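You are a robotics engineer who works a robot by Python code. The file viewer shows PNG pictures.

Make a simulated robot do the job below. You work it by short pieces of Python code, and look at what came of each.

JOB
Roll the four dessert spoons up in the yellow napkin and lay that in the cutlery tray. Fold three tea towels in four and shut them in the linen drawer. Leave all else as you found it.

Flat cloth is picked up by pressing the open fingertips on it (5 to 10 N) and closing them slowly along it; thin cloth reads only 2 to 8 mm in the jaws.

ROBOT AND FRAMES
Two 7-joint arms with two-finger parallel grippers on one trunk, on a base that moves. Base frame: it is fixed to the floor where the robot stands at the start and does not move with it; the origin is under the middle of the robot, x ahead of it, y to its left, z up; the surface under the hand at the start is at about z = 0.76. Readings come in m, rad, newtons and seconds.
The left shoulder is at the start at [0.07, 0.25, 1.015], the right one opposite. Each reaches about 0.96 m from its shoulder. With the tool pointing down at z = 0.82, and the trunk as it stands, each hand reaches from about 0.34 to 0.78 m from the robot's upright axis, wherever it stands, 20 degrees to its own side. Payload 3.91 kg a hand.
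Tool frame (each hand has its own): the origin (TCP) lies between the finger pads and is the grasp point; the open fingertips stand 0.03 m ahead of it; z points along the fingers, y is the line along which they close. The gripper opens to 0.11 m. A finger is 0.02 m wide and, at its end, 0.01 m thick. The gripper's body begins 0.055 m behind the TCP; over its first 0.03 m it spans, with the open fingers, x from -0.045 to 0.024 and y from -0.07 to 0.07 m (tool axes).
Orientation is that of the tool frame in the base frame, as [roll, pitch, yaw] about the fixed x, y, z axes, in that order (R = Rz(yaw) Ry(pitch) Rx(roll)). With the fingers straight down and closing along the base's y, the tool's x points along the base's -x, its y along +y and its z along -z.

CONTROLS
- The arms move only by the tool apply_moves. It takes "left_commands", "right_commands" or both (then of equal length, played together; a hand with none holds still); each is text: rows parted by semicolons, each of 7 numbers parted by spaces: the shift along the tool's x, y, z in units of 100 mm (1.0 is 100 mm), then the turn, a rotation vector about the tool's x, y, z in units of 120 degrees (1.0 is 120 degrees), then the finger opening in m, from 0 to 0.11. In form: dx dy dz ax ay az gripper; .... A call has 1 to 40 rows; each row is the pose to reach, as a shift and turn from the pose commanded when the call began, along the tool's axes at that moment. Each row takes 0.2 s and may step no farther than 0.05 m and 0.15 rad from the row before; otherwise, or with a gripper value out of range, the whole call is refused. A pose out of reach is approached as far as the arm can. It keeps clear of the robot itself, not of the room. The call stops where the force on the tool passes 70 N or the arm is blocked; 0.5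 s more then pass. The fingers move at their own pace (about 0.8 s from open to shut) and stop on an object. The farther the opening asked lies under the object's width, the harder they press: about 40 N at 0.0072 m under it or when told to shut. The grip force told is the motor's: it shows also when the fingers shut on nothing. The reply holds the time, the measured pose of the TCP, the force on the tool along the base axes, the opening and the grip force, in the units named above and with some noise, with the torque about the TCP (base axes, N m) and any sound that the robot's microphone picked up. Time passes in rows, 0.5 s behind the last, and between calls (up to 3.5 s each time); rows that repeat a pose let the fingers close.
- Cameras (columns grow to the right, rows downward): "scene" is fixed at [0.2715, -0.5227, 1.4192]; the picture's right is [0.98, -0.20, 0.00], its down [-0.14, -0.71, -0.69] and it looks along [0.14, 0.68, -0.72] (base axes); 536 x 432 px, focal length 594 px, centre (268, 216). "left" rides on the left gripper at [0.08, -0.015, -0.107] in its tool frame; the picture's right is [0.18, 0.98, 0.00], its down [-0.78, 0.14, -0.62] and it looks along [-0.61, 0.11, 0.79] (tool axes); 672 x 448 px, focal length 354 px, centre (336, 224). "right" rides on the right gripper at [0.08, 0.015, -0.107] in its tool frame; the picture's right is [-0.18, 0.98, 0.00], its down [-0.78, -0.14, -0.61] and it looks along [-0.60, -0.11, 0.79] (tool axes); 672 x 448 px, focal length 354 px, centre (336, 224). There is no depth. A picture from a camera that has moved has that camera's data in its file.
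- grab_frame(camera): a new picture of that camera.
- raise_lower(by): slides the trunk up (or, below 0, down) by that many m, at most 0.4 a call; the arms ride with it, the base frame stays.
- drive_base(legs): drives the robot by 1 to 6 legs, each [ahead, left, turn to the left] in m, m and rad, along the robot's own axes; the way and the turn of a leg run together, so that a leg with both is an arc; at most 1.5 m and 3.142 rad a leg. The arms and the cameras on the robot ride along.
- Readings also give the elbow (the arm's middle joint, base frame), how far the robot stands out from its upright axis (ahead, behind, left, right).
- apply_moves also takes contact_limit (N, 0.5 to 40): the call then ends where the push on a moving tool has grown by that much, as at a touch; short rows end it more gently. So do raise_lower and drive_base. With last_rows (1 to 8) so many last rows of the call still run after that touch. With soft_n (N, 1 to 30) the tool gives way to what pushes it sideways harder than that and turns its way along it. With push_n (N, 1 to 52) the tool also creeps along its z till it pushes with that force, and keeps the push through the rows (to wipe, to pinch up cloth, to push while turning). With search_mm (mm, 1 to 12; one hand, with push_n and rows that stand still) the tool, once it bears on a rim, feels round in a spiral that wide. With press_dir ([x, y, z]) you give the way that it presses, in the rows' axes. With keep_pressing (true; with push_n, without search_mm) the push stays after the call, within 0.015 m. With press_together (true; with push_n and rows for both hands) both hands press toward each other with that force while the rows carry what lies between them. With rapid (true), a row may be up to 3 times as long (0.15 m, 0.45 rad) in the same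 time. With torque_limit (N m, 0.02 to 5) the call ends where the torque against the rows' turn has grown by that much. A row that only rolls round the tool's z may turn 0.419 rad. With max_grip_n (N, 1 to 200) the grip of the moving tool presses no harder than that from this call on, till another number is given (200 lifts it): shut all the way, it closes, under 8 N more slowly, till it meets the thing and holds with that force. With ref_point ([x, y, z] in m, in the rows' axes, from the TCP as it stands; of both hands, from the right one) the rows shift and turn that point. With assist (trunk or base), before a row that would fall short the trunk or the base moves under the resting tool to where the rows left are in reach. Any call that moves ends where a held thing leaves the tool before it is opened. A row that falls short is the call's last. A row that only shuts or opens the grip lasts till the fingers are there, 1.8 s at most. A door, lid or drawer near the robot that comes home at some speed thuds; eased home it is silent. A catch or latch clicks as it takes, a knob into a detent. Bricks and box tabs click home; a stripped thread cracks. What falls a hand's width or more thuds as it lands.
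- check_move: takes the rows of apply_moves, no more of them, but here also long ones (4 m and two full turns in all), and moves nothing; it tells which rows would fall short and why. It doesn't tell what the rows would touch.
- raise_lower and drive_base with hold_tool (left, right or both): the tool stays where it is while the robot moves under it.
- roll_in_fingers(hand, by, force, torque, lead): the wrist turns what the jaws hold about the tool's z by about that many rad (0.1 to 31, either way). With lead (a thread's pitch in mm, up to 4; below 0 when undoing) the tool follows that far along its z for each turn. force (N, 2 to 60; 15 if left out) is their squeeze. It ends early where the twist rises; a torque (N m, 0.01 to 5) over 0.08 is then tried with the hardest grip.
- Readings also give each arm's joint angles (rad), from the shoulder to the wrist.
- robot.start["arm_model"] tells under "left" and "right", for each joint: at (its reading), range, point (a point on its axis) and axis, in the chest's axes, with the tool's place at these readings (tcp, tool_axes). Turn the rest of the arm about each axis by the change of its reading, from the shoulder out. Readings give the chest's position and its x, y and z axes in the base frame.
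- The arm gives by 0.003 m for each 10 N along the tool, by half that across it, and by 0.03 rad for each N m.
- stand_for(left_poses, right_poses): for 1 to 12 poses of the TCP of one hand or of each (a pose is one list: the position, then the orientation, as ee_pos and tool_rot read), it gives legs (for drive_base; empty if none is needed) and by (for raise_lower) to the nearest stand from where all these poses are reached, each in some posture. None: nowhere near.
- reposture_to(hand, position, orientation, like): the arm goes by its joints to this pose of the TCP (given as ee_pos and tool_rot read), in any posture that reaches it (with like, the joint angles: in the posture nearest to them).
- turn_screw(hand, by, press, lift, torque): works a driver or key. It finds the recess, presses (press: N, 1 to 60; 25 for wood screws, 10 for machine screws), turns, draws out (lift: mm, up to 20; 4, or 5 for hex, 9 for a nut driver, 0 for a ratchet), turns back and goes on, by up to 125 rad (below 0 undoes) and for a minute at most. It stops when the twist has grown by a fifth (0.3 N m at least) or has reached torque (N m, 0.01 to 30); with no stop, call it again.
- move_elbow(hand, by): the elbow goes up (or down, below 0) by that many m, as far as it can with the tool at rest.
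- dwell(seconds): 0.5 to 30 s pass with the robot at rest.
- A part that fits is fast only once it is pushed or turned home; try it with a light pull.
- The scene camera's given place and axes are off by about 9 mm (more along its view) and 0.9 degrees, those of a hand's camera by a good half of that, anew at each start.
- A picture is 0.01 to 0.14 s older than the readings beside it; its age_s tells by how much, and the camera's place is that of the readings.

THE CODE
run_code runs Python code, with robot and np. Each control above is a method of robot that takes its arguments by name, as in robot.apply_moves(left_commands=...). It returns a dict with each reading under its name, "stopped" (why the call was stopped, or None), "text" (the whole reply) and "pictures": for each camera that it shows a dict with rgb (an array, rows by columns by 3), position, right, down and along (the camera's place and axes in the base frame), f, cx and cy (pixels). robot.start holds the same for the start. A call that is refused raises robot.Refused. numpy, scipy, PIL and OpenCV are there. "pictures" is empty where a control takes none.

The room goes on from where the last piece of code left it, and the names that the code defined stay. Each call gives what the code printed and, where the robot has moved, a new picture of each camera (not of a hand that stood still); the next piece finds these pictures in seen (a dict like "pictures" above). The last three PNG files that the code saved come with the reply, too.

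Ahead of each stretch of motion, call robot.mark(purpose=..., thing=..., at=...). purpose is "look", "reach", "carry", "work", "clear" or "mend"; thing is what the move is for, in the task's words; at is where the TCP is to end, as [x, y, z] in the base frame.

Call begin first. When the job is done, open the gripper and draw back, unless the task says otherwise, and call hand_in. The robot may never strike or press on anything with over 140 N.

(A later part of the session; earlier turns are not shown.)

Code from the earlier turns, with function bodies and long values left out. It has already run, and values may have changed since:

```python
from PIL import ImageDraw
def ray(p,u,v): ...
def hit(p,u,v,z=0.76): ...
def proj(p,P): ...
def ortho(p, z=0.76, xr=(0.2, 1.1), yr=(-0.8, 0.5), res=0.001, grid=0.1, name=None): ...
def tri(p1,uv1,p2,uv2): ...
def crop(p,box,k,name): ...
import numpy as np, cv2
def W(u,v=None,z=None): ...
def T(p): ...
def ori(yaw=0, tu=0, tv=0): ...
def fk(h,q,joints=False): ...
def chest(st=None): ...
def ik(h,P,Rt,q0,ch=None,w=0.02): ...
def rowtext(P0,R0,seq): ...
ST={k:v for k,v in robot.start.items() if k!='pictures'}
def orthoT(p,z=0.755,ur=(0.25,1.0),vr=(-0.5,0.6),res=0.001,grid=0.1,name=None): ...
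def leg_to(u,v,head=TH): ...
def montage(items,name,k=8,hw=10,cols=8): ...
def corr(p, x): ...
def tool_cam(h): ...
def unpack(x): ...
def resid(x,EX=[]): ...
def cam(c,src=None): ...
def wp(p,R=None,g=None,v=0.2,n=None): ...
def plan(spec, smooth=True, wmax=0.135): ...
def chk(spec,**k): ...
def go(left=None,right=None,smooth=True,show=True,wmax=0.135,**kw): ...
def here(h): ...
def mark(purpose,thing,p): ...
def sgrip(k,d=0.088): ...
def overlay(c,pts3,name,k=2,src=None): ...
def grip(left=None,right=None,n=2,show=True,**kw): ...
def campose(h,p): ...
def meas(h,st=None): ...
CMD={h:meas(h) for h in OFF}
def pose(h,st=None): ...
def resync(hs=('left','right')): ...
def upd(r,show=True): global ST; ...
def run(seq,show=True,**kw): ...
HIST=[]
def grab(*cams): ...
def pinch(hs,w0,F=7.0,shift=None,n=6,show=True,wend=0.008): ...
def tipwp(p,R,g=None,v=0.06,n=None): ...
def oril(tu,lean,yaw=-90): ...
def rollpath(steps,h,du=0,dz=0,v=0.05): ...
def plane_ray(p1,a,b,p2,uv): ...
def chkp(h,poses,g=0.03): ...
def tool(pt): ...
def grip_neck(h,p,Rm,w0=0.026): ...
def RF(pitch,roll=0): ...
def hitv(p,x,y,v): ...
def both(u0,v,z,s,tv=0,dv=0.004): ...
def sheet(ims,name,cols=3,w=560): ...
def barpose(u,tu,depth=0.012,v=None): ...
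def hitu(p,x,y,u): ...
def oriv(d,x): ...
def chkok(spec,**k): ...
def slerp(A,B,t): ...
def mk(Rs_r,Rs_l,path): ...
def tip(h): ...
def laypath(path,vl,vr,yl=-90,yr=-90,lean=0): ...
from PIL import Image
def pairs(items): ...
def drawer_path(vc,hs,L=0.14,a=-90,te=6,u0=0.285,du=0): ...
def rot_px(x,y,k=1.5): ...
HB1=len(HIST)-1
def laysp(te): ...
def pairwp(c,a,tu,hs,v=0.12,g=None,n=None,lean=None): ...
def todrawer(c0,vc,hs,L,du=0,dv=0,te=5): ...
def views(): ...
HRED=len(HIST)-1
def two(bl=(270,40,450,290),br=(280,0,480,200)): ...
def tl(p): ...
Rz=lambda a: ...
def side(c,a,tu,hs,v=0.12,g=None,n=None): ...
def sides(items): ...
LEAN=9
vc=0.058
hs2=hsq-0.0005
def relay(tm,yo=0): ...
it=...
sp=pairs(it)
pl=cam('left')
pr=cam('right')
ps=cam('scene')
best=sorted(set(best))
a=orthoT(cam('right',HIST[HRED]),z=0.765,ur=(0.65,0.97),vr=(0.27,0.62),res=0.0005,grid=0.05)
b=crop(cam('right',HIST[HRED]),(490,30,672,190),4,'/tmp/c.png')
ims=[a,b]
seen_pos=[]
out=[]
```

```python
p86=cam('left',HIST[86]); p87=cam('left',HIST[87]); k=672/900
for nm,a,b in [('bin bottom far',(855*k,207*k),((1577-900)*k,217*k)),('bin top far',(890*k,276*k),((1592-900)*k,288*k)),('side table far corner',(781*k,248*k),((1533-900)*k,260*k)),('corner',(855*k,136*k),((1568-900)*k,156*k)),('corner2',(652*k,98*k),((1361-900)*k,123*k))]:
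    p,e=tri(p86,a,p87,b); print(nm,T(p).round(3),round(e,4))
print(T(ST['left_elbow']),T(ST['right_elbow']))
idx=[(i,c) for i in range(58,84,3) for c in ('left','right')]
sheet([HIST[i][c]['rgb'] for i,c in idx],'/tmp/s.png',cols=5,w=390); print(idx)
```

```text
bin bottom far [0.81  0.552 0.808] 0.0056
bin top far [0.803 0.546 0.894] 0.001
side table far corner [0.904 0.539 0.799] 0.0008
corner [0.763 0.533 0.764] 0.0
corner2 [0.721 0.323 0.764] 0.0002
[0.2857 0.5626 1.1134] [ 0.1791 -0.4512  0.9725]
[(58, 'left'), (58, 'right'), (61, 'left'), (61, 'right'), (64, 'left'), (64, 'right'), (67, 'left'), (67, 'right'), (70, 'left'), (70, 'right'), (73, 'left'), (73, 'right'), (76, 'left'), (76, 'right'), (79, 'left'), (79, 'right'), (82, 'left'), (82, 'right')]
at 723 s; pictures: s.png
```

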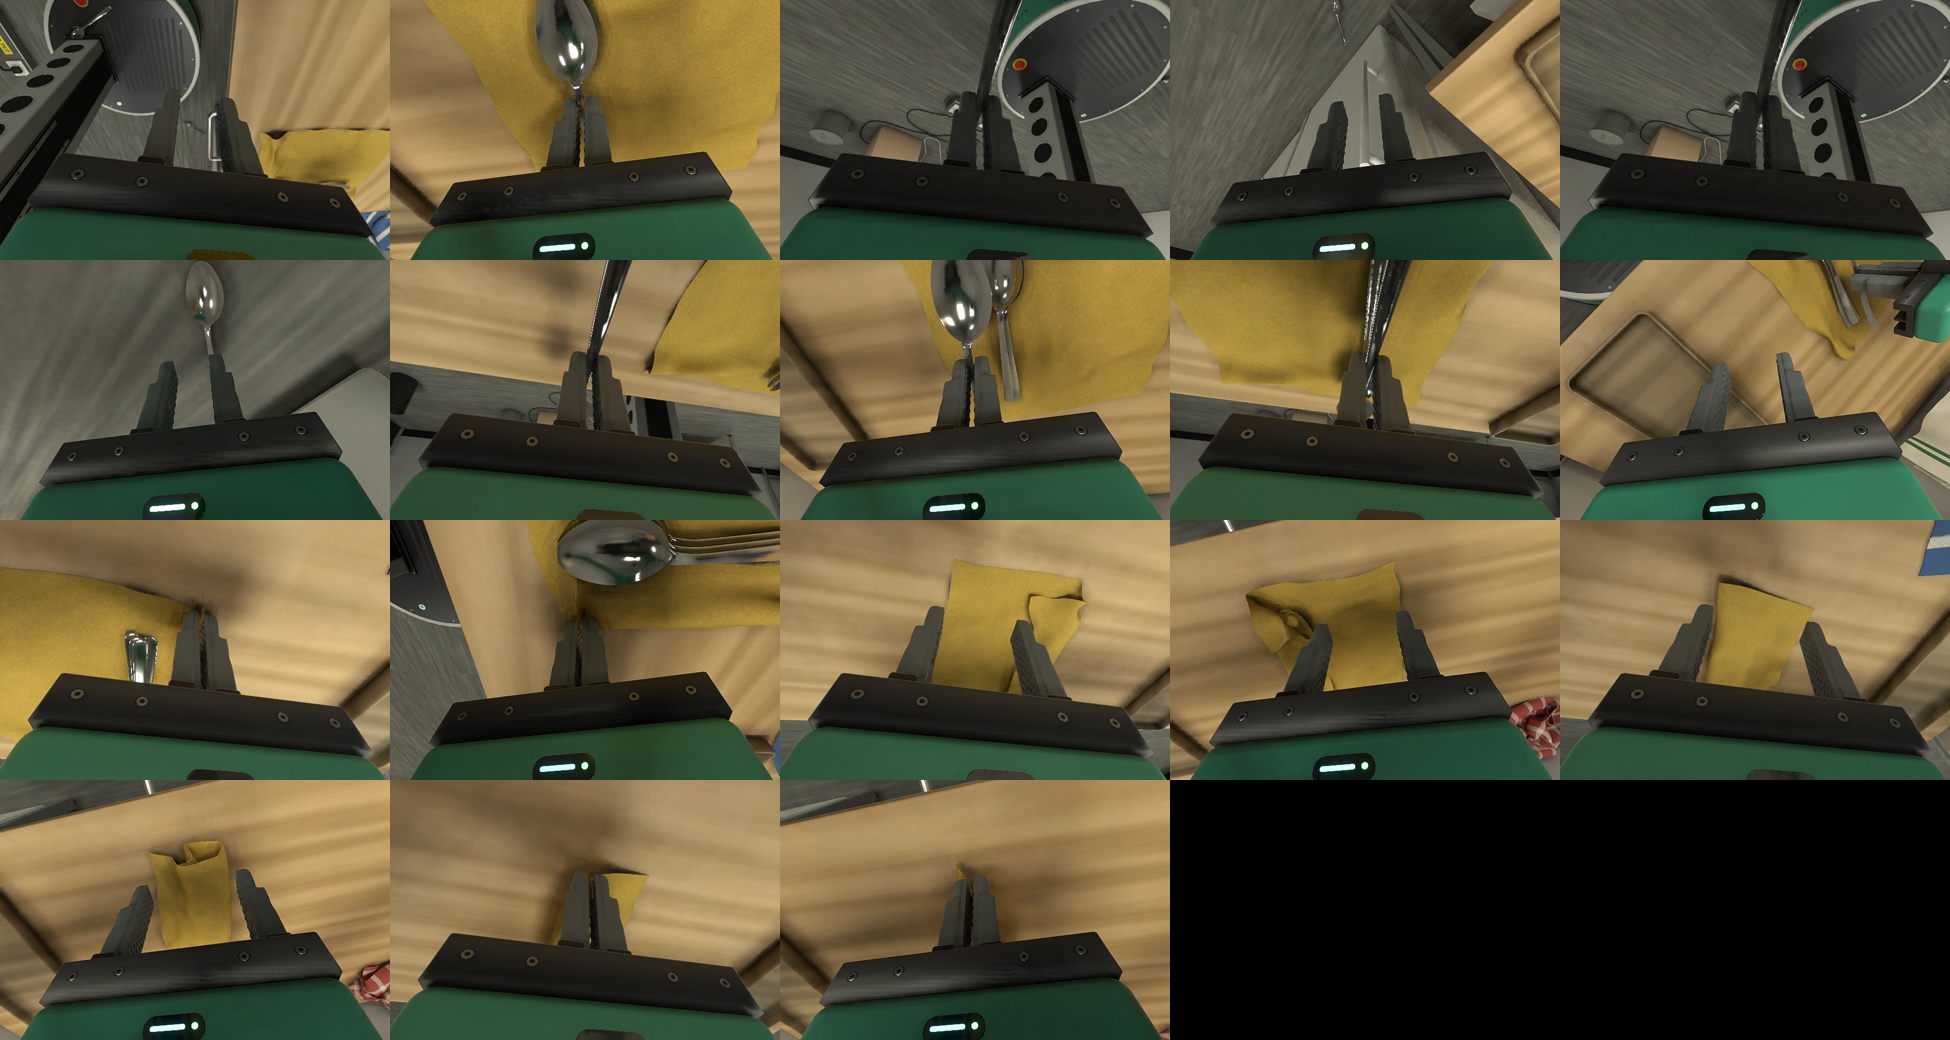

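```python
x,y,hd=ST['robot x, y, heading']; pos=T([x,y,0]); print(pos,np.degrees(hd)+21.5)
def arc_leg(u,v,head):
    x,y,hd=ST['robot x, y, heading']; tgt=W([u,v,0]); d=np.array([tgt[0]-x,tgt[1]-y]); th=np.radians(head-21.5)-hd
    c,s=np.cos(hd),np.sin(hd); dl=np.array([c*d[0]+s*d[1],-s*d[0]+c*d[1]])
    if abs(th)>1e-3:
        Vm=np.array([[np.sin(th),-(1-np.cos(th))],[1-np.cos(th),np.sin(th)]])/th; dl=np.linalg.solve(Vm,dl)
    return [float(dl[0]),float(dl[1]),float(th)]
leg=arc_leg(-0.025,0.25,-17); print(leg)
mark('reach','red tea towel',[0.796,0.5,0.79])
r=robot.drive_base(legs=[leg]); upd(r,True); resync()
x,y,hd=ST['robot x, y, heading']; print(T([x,y,0]),np.degrees(hd)+21.5, r['stopped'])
```

```text
[-0.0618  0.0493  0.    ] 0.07137846210721221
[0.006845975826331188, 0.2046880764786292, -0.2979517620178169]
L uvz [0.2947 0.2832 0.8526] zdir [-0.05 -0.15 -0.99] yaw -107 w 0.0443 gf 0.1 F [ 1.   0.7 -0.1] q [ 1.18  0.76 -1.92  2.42  0.87 -1.25  0.2 ]
R uvz [0.2266 0.0615 0.849 ] zdir [ 0.05  0.15 -0.99] yaw 98 w 0.0441 gf 0.1 F [ 0.5  0.5 -0.5] q [ 0.56  0.72 -1.27  2.4  -2.37  1.63  2.6 ]
[-0.0245  0.2508  0.    ] -17.346538509869816 None
at 725 s; pictures: scene, right, left
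```

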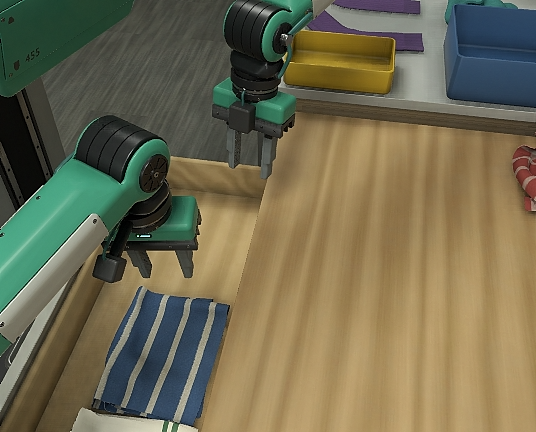

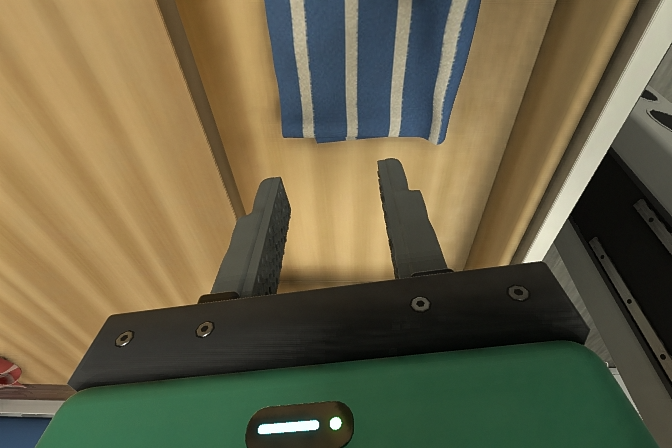

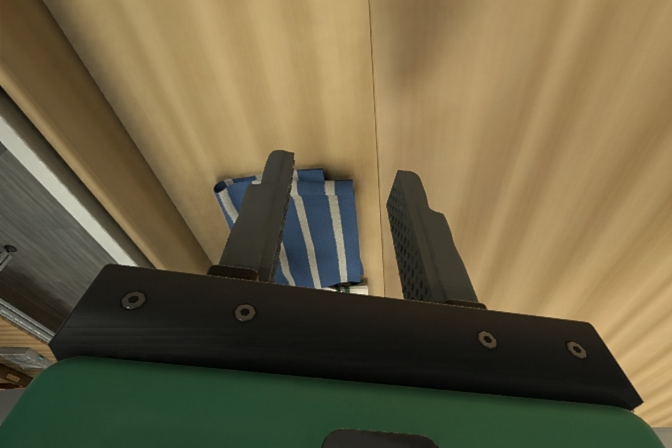

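```python
Rp=ori(-90,0,26); zp=T(Rp[:,2]); Tp=np.array([0.796,0.511,0.7655])
Lw=[tipwp([0.45,0.33,0.875],ori(-100,0,6),0.042,0.22),tipwp([0.68,0.42,0.87],ori(-92,0,20),0.042,0.22),tipwp(Tp-0.065*zp,Rp,0.042,0.16)]
Rw=[wp([0.32,0.02,0.92],ori(-205,0,20),0.04,0.22),wp([0.44,-0.03,0.99],ori(-135,0,45),0.04,0.22),wp([0.54,-0.03,1.03],ori(-90,0,68),0.04,0.2)]
mark('reach','red tea towel',Tp-0.03*zp)
if chkok(dict(left=Lw+[tipwp(Tp,Rp)],right=Rw+[Rw[-1]])): r=go(left=Lw,right=Rw)
grab(); orthoT(cam('left'),z=0.763,ur=(0.70,0.90),vr=(0.40,0.60),res=0.0003,grid=0.02,name='/tmp/o.png')
```

```text
31 rows: every row is in reach
L uvz [0.796  0.4669 0.8517] zdir [ 0.    0.44 -0.9 ] yaw -90 w 0.0423 gf 0.1 F [1.6 0.4 0.3] q [ 1.4   0.58 -1.88  0.89  1.34 -1.44 -0.86]
R uvz [ 0.5407 -0.0312  1.0304] zdir [ 0.    0.93 -0.38] yaw -90 w 0.0406 gf 0.0 F [-0.4  0.1  0.5] q [ 0.89  0.54 -0.76  1.4  -1.09  1.45 -1.25]
at 730 s; pictures: scene, right, left, o.png
```

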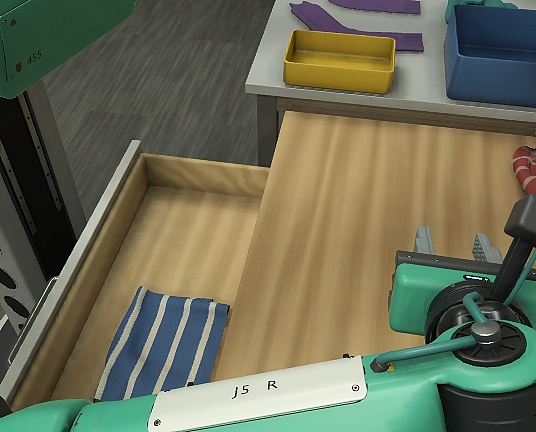

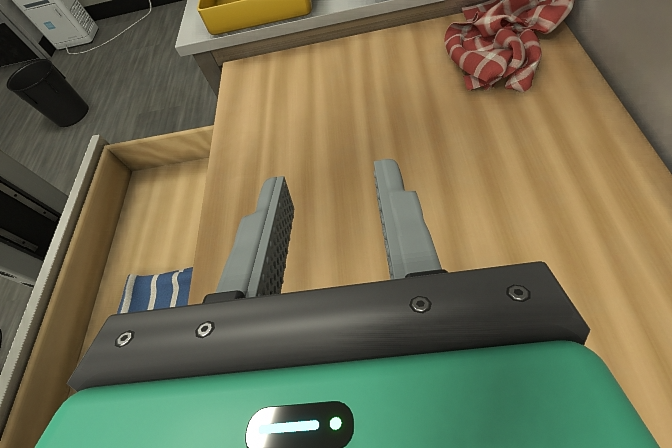

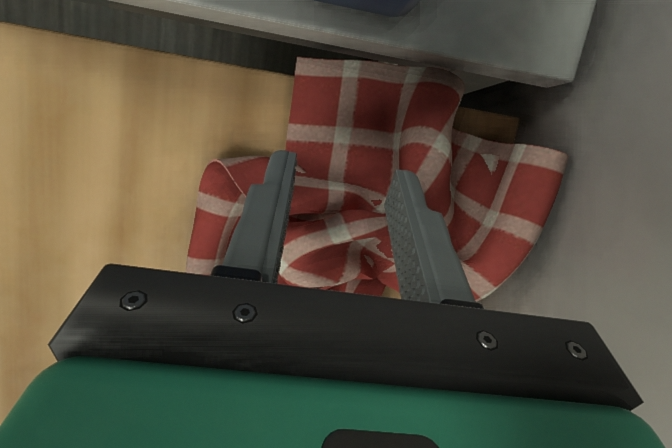

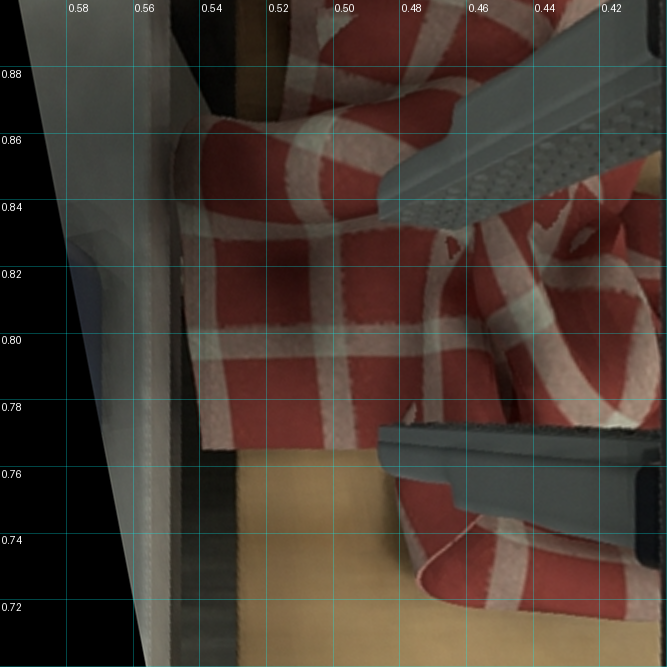

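```python
def pinch2(h,w0,F=7.0,n=6,wend=0.008):
    P,Rm=CMD[h]; seq={h:[(P,Rm,w0)]*3+[(P,Rm,w0+(wend-w0)*k/n) for k in range(1,n+1)]+[(P,Rm,0.0)]*2}
    return run(seq,True,push_n=F,press_dir=[float(x) for x in Rm.T@np.array([0,0,-1.0])])
Tp=np.array([0.7965,0.516,0.7695])
mark('reach','red tea towel',Tp-0.03*zp)
r=go(left=[tipwp(Tp-0.015*zp+[0,0,0.005],Rp,0.04,0.08),tipwp(Tp,Rp,0.04,0.05)],show=False); print(tip('left'),T(ST['left_ft_force']))
if np.linalg.norm(ST['left_ft_force'])<5:
    mark('work','red tea towel',Tp-0.03*zp)
    r=pinch2('left',0.04); print(tip('left'))
```

```text
[0.7965 0.5157 0.7689] [-0.0987 -1.1137  0.2   ]
L uvz [0.7958 0.5018 0.7926] zdir [ 0.    0.44 -0.9 ] yaw -90 w 0.0021 gf 23.9 F [0.6 0.2 6.1] q [ 1.3   0.56 -1.88  0.77  1.34 -1.33 -0.92]
[0.7958 0.5149 0.7656]
at 735 s; pictures: scene, left
```

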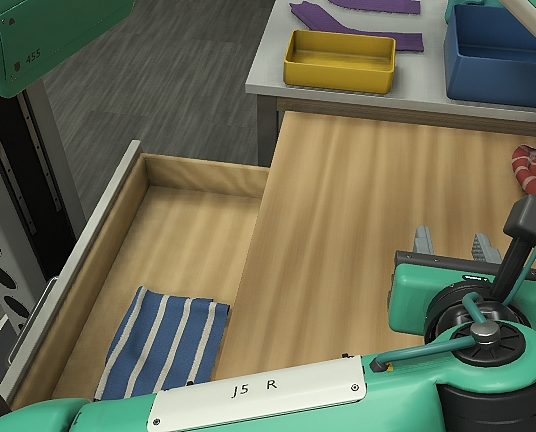

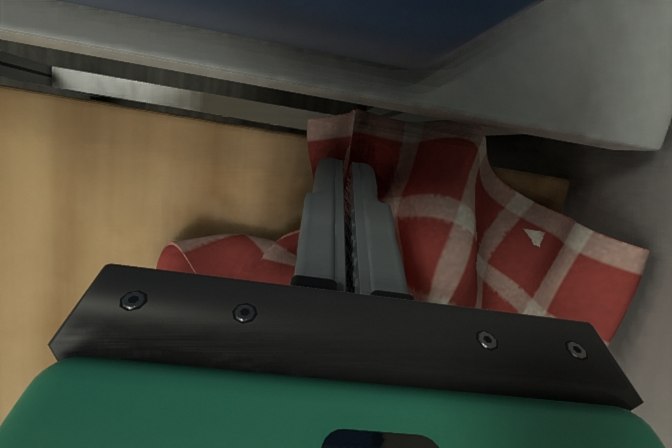

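```python
Lw=[tipwp([0.793,0.49,0.82],Rp,v=0.12),tipwp([0.74,0.43,0.98],Rp,v=0.2),tipwp([0.66,0.35,1.16],ori(-90,3,27),v=0.2),tipwp([0.59,0.29,1.31],ori(-90,5,28),v=0.16)]
mark('work','red tea towel',Lw[-1]['p'])
if chkok(dict(left=Lw)):
    r=go(left=Lw,max_grip_n=30); grab(); HR0=len(HIST)-1
    leg=arc_leg(-0.065,0.255,0); print(leg)
    r=robot.drive_base(legs=[leg],hold_tool='both'); upd(r,True); resync()
    x,y,hd=ST['robot x, y, heading']; print(T([x,y,0]),np.degrees(hd)+21.5, r['stopped'])
```

```text
20 rows: every row is in reach
L uvz [0.5864 0.2759 1.3339] zdir [ 0.08  0.47 -0.88] yaw -89 w 0.0022 gf 24.4 F [ 0.3 -0.1 -0.2] q [ 2.41  0.39 -2.12  1.49  2.05 -1.93 -0.45]
[-0.04078355926708402, -0.0017896181998242318, 0.30275421082121917]
L uvz [0.5867 0.2696 1.335 ] zdir [ 0.08  0.47 -0.88] yaw -89 w 0.0022 gf 24.4 F [-0.4  0.6 -1. ] q [ 2.23 -0.05 -2.01  0.98  1.98 -1.92 -0.75]
R uvz [ 0.5399 -0.0359  1.0298] zdir [ 0.    0.93 -0.37] yaw -91 w 0.0406 gf 0.0 F [-0.   0.6  0.6] q [ 0.68  0.89 -0.56  1.52 -0.97  1.37 -1.28]
[-0.0668  0.254   0.    ] -0.3296919944843637 None
at 744 s; pictures: scene, right, left
```

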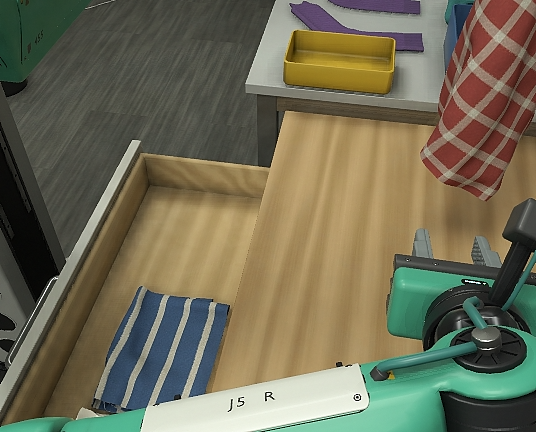

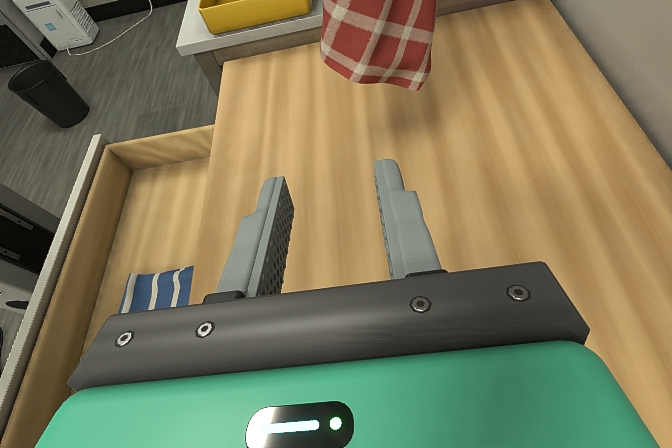

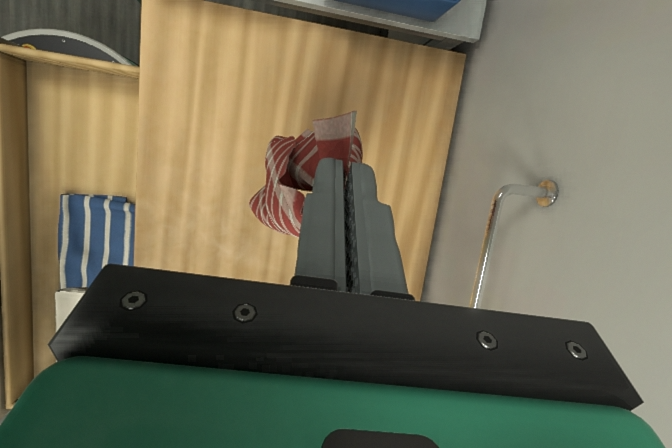

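```python
grab(); pl=cam('left'); pr=cam('right'); ps=cam('scene')
a=crop(ps,(400,0,536,215),5,'/tmp/c.png'); b=crop(pr,(305,0,450,110),5,'/tmp/c.png'); c=crop(pl,(240,100,380,250),5,'/tmp/c.png')
S=Image.new('RGB',(a.width+b.width,1300)); S.paste(a,(0,0)); S.paste(b,(a.width,0)); S.paste(c,(a.width,550)); S.save('/tmp/c.png')
for nm,s_,r_ in [('left bottom',(421,153),(322,45)),('bottom',(487,200),(419,90))]:
    p,e=tri(ps,s_,pr,r_); print(nm,T(p).round(3),round(e,4))
print(tip('left'),ST['left_ft_force'])
```

```text
left bottom [0.529 0.205 0.952] 0.0045
bottom [0.62  0.191 0.894] 0.0026
[0.5892 0.2836 1.3086] [-0.2, 0.7, -1.0]
at 744 s; pictures: c.png
```

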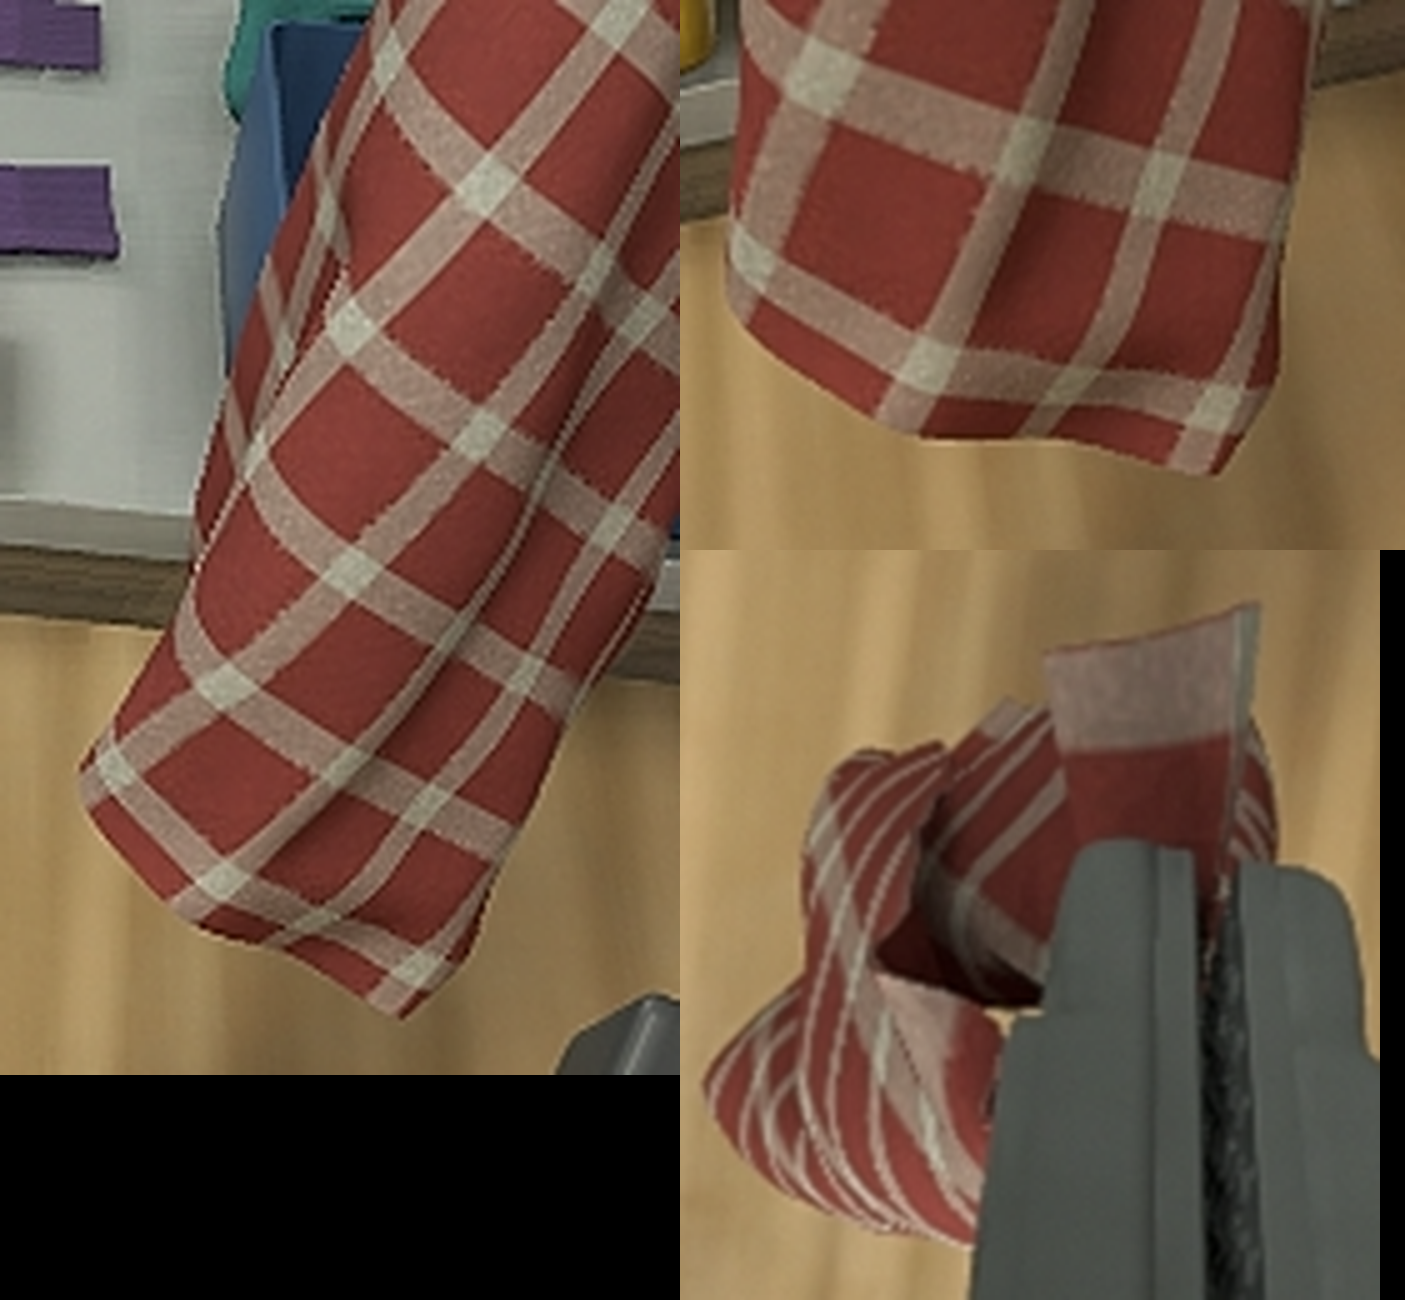

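```python
def leanR(yaw,lean,tu=0):  # fingers lean toward the camera side by lean
    e=-np.array([np.cos(np.radians(yaw)),np.sin(np.radians(yaw))]); return ori(yaw,tu+lean*e[0],lean*e[1])
for ye,le in ((35,15),(35,5),(20,5)):
    Lw=[tipwp([0.57,0.28,1.30],leanR(-30,20,3),v=0.1),tipwp([0.55,0.27,1.285],leanR(ye,le,3),v=0.1)]
    Rw=[wp([0.53,-0.035,1.045],ori(-90,0,78),v=0.1),wp([0.52,-0.03,1.06],ori(-90,0,88),v=0.1)]
    if chkok(dict(left=Lw,right=Rw)): break
else: ye=None
print(ye,le)
if ye:
    mark('work','red tea towel',Lw[-1]['p']); r=go(left=Lw,right=Rw,wmax=0.11)
```

```text
17 rows: every row is in reach
35 15
L uvz [0.5558 0.2766 1.3122] zdir [-0.16 -0.15 -0.98] yaw 35 w 0.0022 gf 24.3 F [-0.9  0.3 -0.5] q [ 2.23  0.22 -1.98  1.18  2.47 -1.61  1.47]
R uvz [ 0.5186 -0.0267  1.0632] zdir [-0.    1.   -0.04] yaw -95 w 0.0406 gf 0.0 F [0.3 0.9 0.5] q [ 0.54  0.85 -0.42  1.54 -0.72  1.34 -1.36]
at 750 s; pictures: scene, right, left
```

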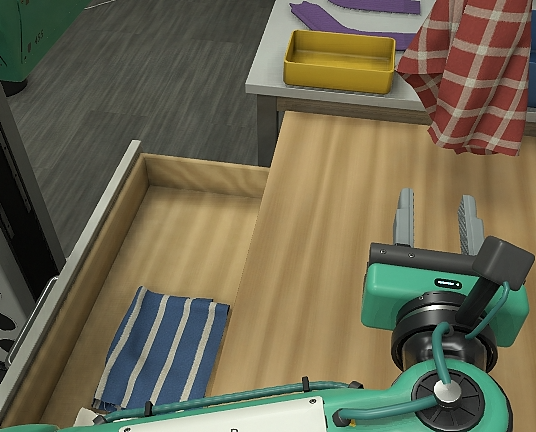

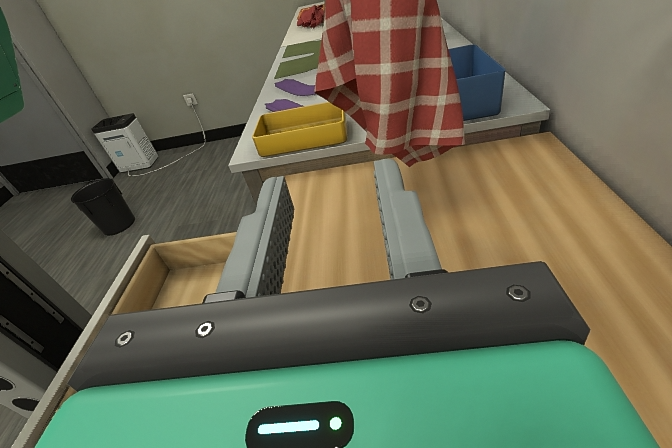

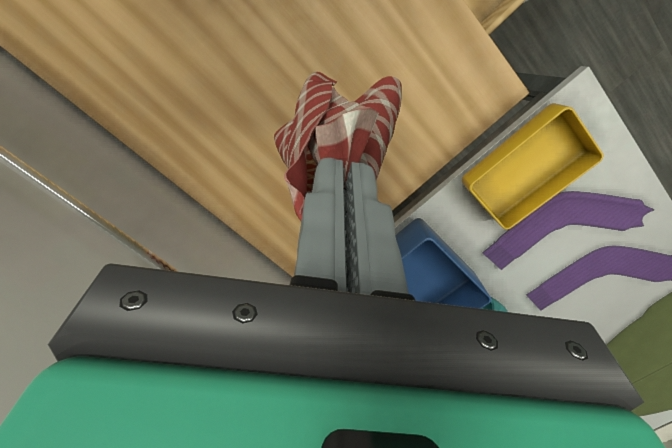

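```python
grab(); pl=cam('left'); pr=cam('right'); ps=cam('scene')
a=crop(ps,(366,0,536,240),4,'/tmp/c.png'); b=crop(pr,(270,0,470,220),4,'/tmp/c.png'); c=crop(pl,(230,20,450,260),4,'/tmp/c.png')
S=Image.new('RGB',(a.width+b.width+c.width,960)); S.paste(a,(0,0)); S.paste(b,(a.width,0)); S.paste(c,(a.width+b.width,0)); S.save('/tmp/c.png'); print(a.width,b.width)
```

```text
680 800
at 752 s; pictures: none, as the robot has not moved
```

View /tmp/c.png

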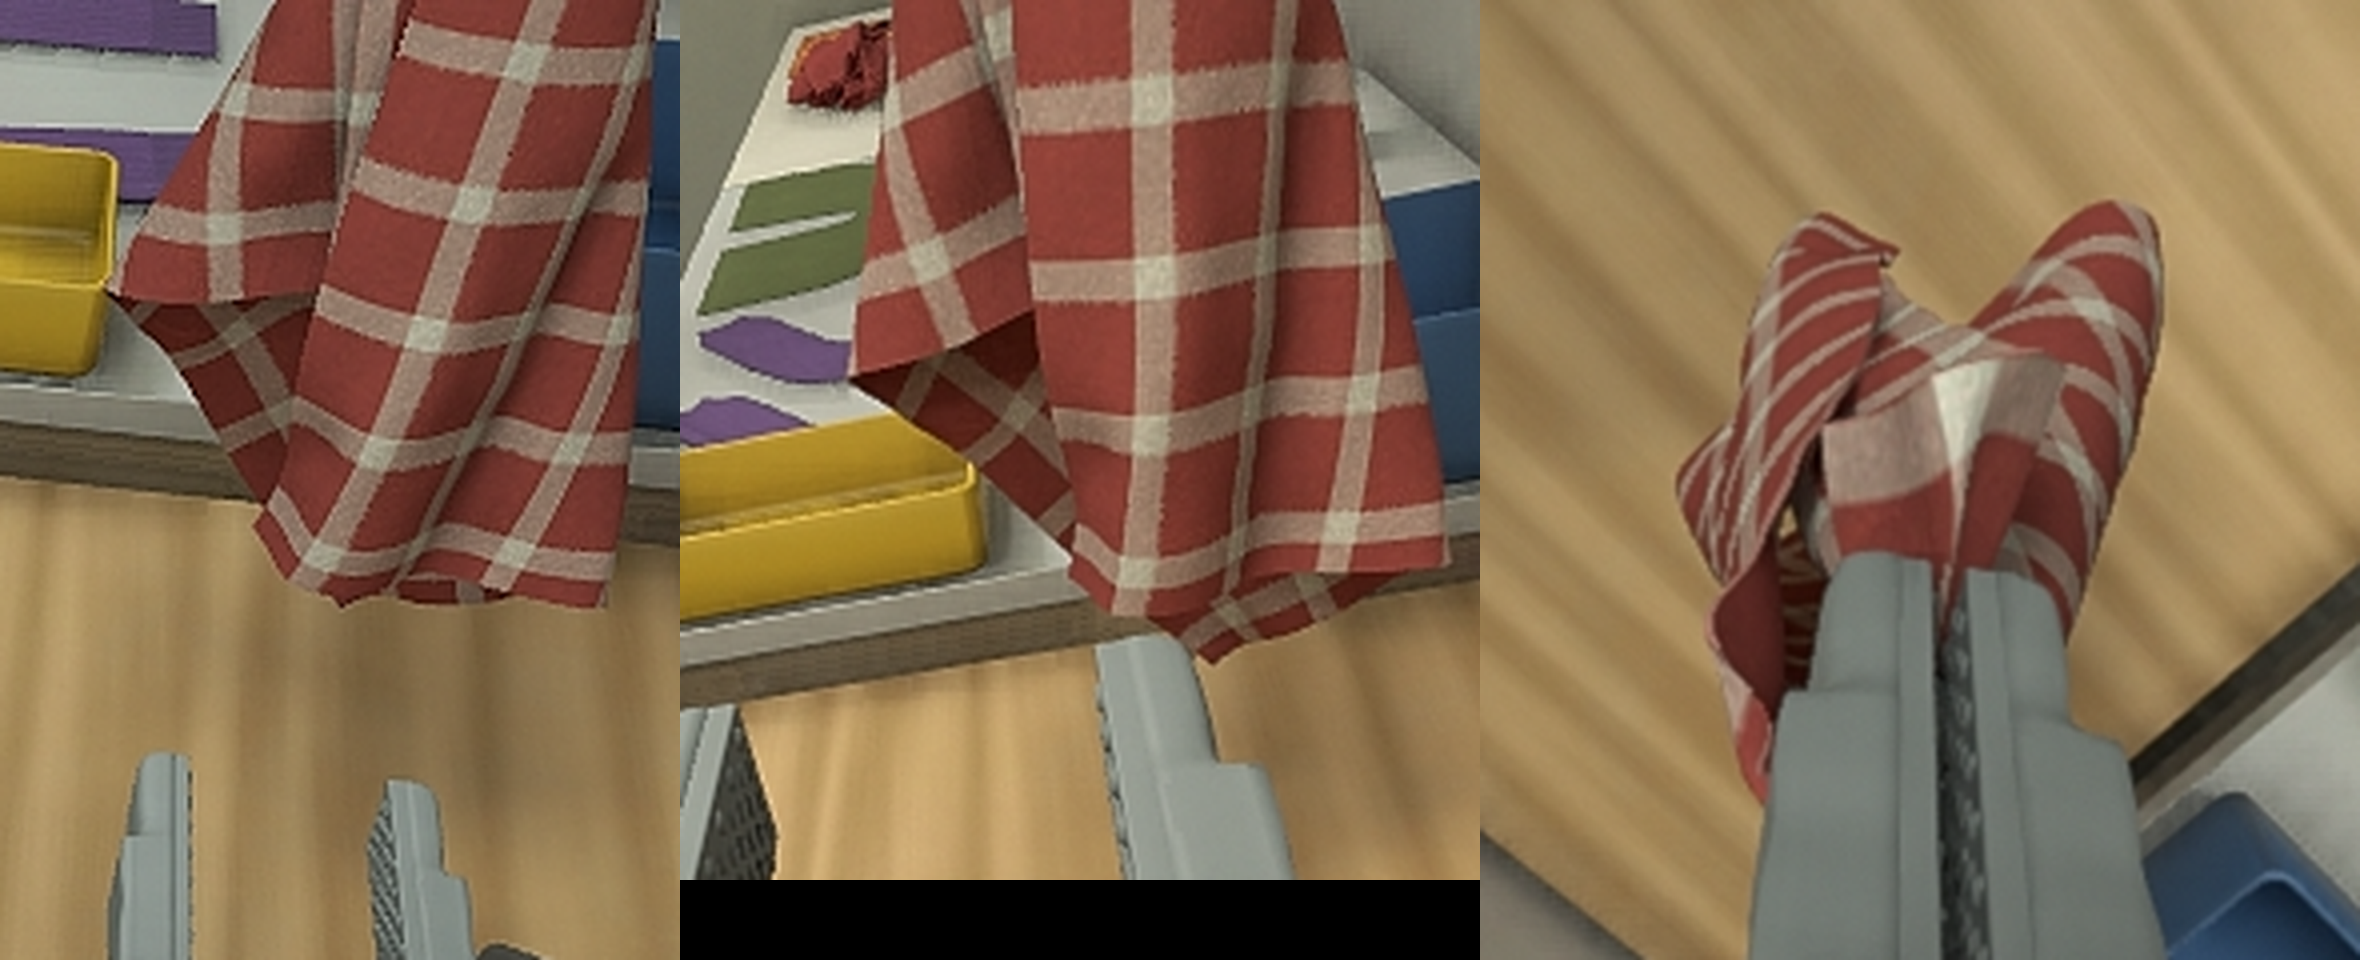

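```python
S_=lambda x,y:(366+x/4,y/4); R_=lambda x,y:(270+(x-680)/4,y/4); L_=lambda x,y:(230+(x-1480)/4,20+y/4)
tl_=tip('left'); print(tl_)
im=crop(pl,(230,20,450,260),5,'/tmp/d.png'); D=ImageDraw.Draw(im)
for nm,s_,r_ in [('Bfold',(254,527),(1070,575)),('C',(343,607),(1215,662)),('lfold',(107,292),(849,378)),('rfold',(606,607),(1449,566)),('x1',(325,555),(1137,572)),('x2',(515,555),(1340,527)),('lx',(226,228),(930,260)),('ledge',(228,302),(960,340))]:
    p,e=tri(ps,S_(*s_),pr,R_(*r_)); uv=proj(pl,p[None])[0][0]; X,Y=(uv[0]-230)*5,(uv[1]-20)*5
    D.ellipse([X-4,Y-4,X+4,Y+4],fill='cyan'); D.text((X+6,Y),nm,fill='cyan')
    print(nm,T(p).round(3),round(e,4),np.linalg.norm(T(p)-tl_).round(3))
im.save('/tmp/d.png')
```

```text
[0.551  0.2721 1.2829]
Bfold [0.539 0.256 0.944] 0.0014 0.339
C [0.589 0.325 0.862] 0.0004 0.426
lfold [0.482 0.293 1.003] 0.0023 0.289
rfold [0.657 0.264 0.921] 0.0028 0.377
x1 [0.558 0.229 0.956] 0.002 0.33
x2 [0.62  0.252 0.947] 0.0019 0.343
lx [0.513 0.284 1.035] 0.003 0.251
ledge [0.518 0.277 1.014] 0.0025 0.271
at 752 s; pictures: d.png
```

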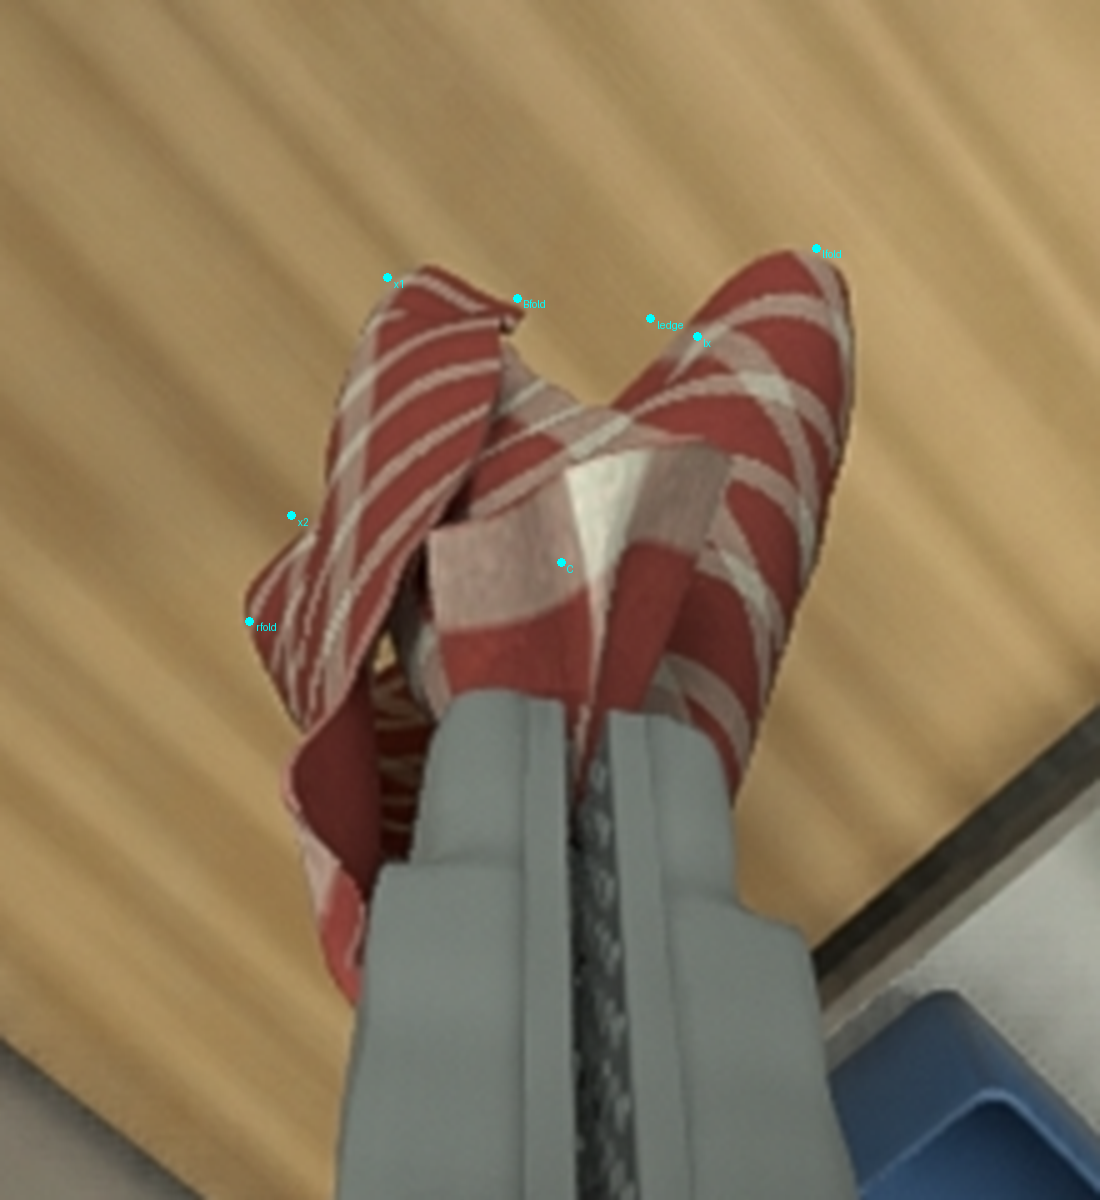

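```python
def horiz(az,pitch): return Rz(az-90)@ori(-90,0,90+pitch) if abs(pitch)<1e-9 or True else None
def horiz(az,pitch):
    z=np.array([np.cos(np.radians(az))*np.cos(np.radians(pitch)),np.sin(np.radians(az))*np.cos(np.radians(pitch)),np.sin(np.radians(pitch))])
    x=np.array([0,0,1.0]); x=x-z*(x@z); x/=np.linalg.norm(x); zb=W(z); xb=W(x)
    return np.c_[xb,np.cross(zb,xb),zb]
ax0=tip('left')
for rot,az in ((0,-18),(20,2),(40,22)):
    Rr=horiz(az,10); d=T(Rr[:,2]); q=Rz(rot)@np.array([0.0105,-0.0325,0]); tp=np.array([ax0[0]+q[0],ax0[1]+q[1],0.964])
    Rw=[wp([0.47,0.05,1.02],horiz(90+(az-90)*0.35,3),0.04,0.2),wp([0.44,0.17,0.975],horiz(90+(az-90)*0.75,8),0.04,0.2),tipwp(tp-0.06*d,Rr,0.042,0.12),tipwp(tp,Rr)]
    print(rot,az,tp.round(3),end=' '); chkok(dict(right=Rw))
```

```text
0 -18 [0.561 0.24  0.964] 21 rows: every row is in reach
20 2 [0.572 0.245 0.964] 19 rows: every row is in reach
40 22 [0.58  0.254 0.964] 17 rows: every row is in reach
at 752 s; pictures: scene
```

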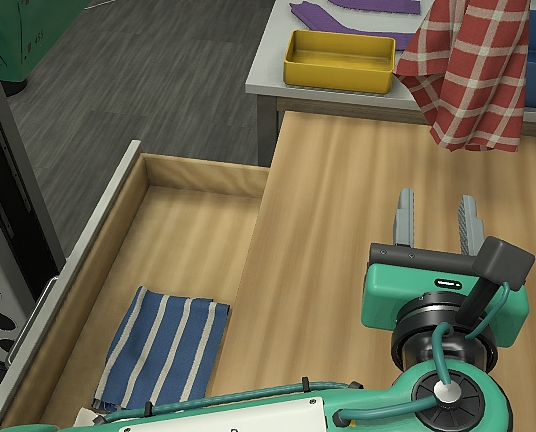

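```python
az=-18; Rr=horiz(az,10); d=T(Rr[:,2]); tp=np.array([0.561,0.24,0.964])
Rw=[wp([0.46,0.06,1.015],horiz(50,3),0.04,0.2),wp([0.425,0.19,0.965],horiz(8,8),0.04,0.2),tipwp(tp-0.058*d,Rr,0.042,0.12)]
mark('reach','red tea towel',tp-0.03*d)
if chkok(dict(right=Rw)): r=go(right=Rw,show=False)
grab(); pl=cam('left'); pr=cam('right'); ps=cam('scene')
a=crop(ps,(366,0,536,240),4,'/tmp/c.png'); b=crop(pr,(230,0,450,240),4,'/tmp/c.png'); c=crop(pl,(250,20,430,260),4,'/tmp/c.png')
S=Image.new('RGB',(a.width+b.width+c.width,960)); S.paste(a,(0,0)); S.paste(b,(a.width,0)); S.paste(c,(a.width+b.width,0)); S.save('/tmp/c.png'); print(a.width,b.width)
```

```text
16 rows: every row is in reach
680 880
at 755 s; pictures: scene, right
```

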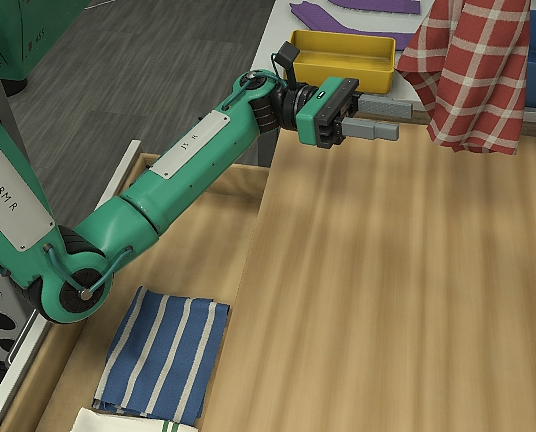

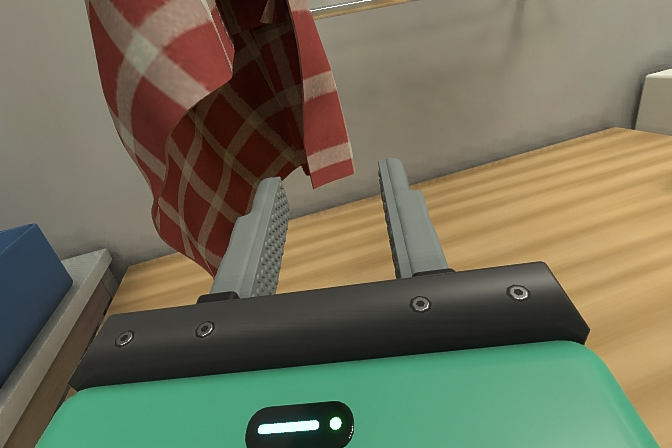

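```python
grab(); pl=cam('left'); pr=cam('right'); ps=cam('scene'); P,Rm=meas('right')
a=crop(ps,(386,60,506,180),6,'/tmp/c.png'); b=crop(pr,(260,60,420,220),5,'/tmp/c.png')
S=Image.new('RGB',(a.width+b.width,800)); S.paste(a,(0,0)); S.paste(b,(a.width,0)); S.save('/tmp/e.png')
def tl(p): return (Rm.T@(p-P)).round(4)
for nm,s_,r_ in [('B',(428,131),(314,189)),('apex',(446,148),(354,174))]:
    p,e=tri(ps,s_,pr,r_); print(nm,T(p).round(4),tl(p),round(e,4))
print(T(ST['right_elbow']))
```

```text
B [0.5396 0.2658 0.94  ] [-0.0183 -0.0152  0.0562] 0.0023
apex [0.5618 0.2362 0.9359] [-0.0278  0.0061  0.0852] 0.0015
[0.1059 0.0151 0.8486]
at 757 s; pictures: c.png, e.png
```

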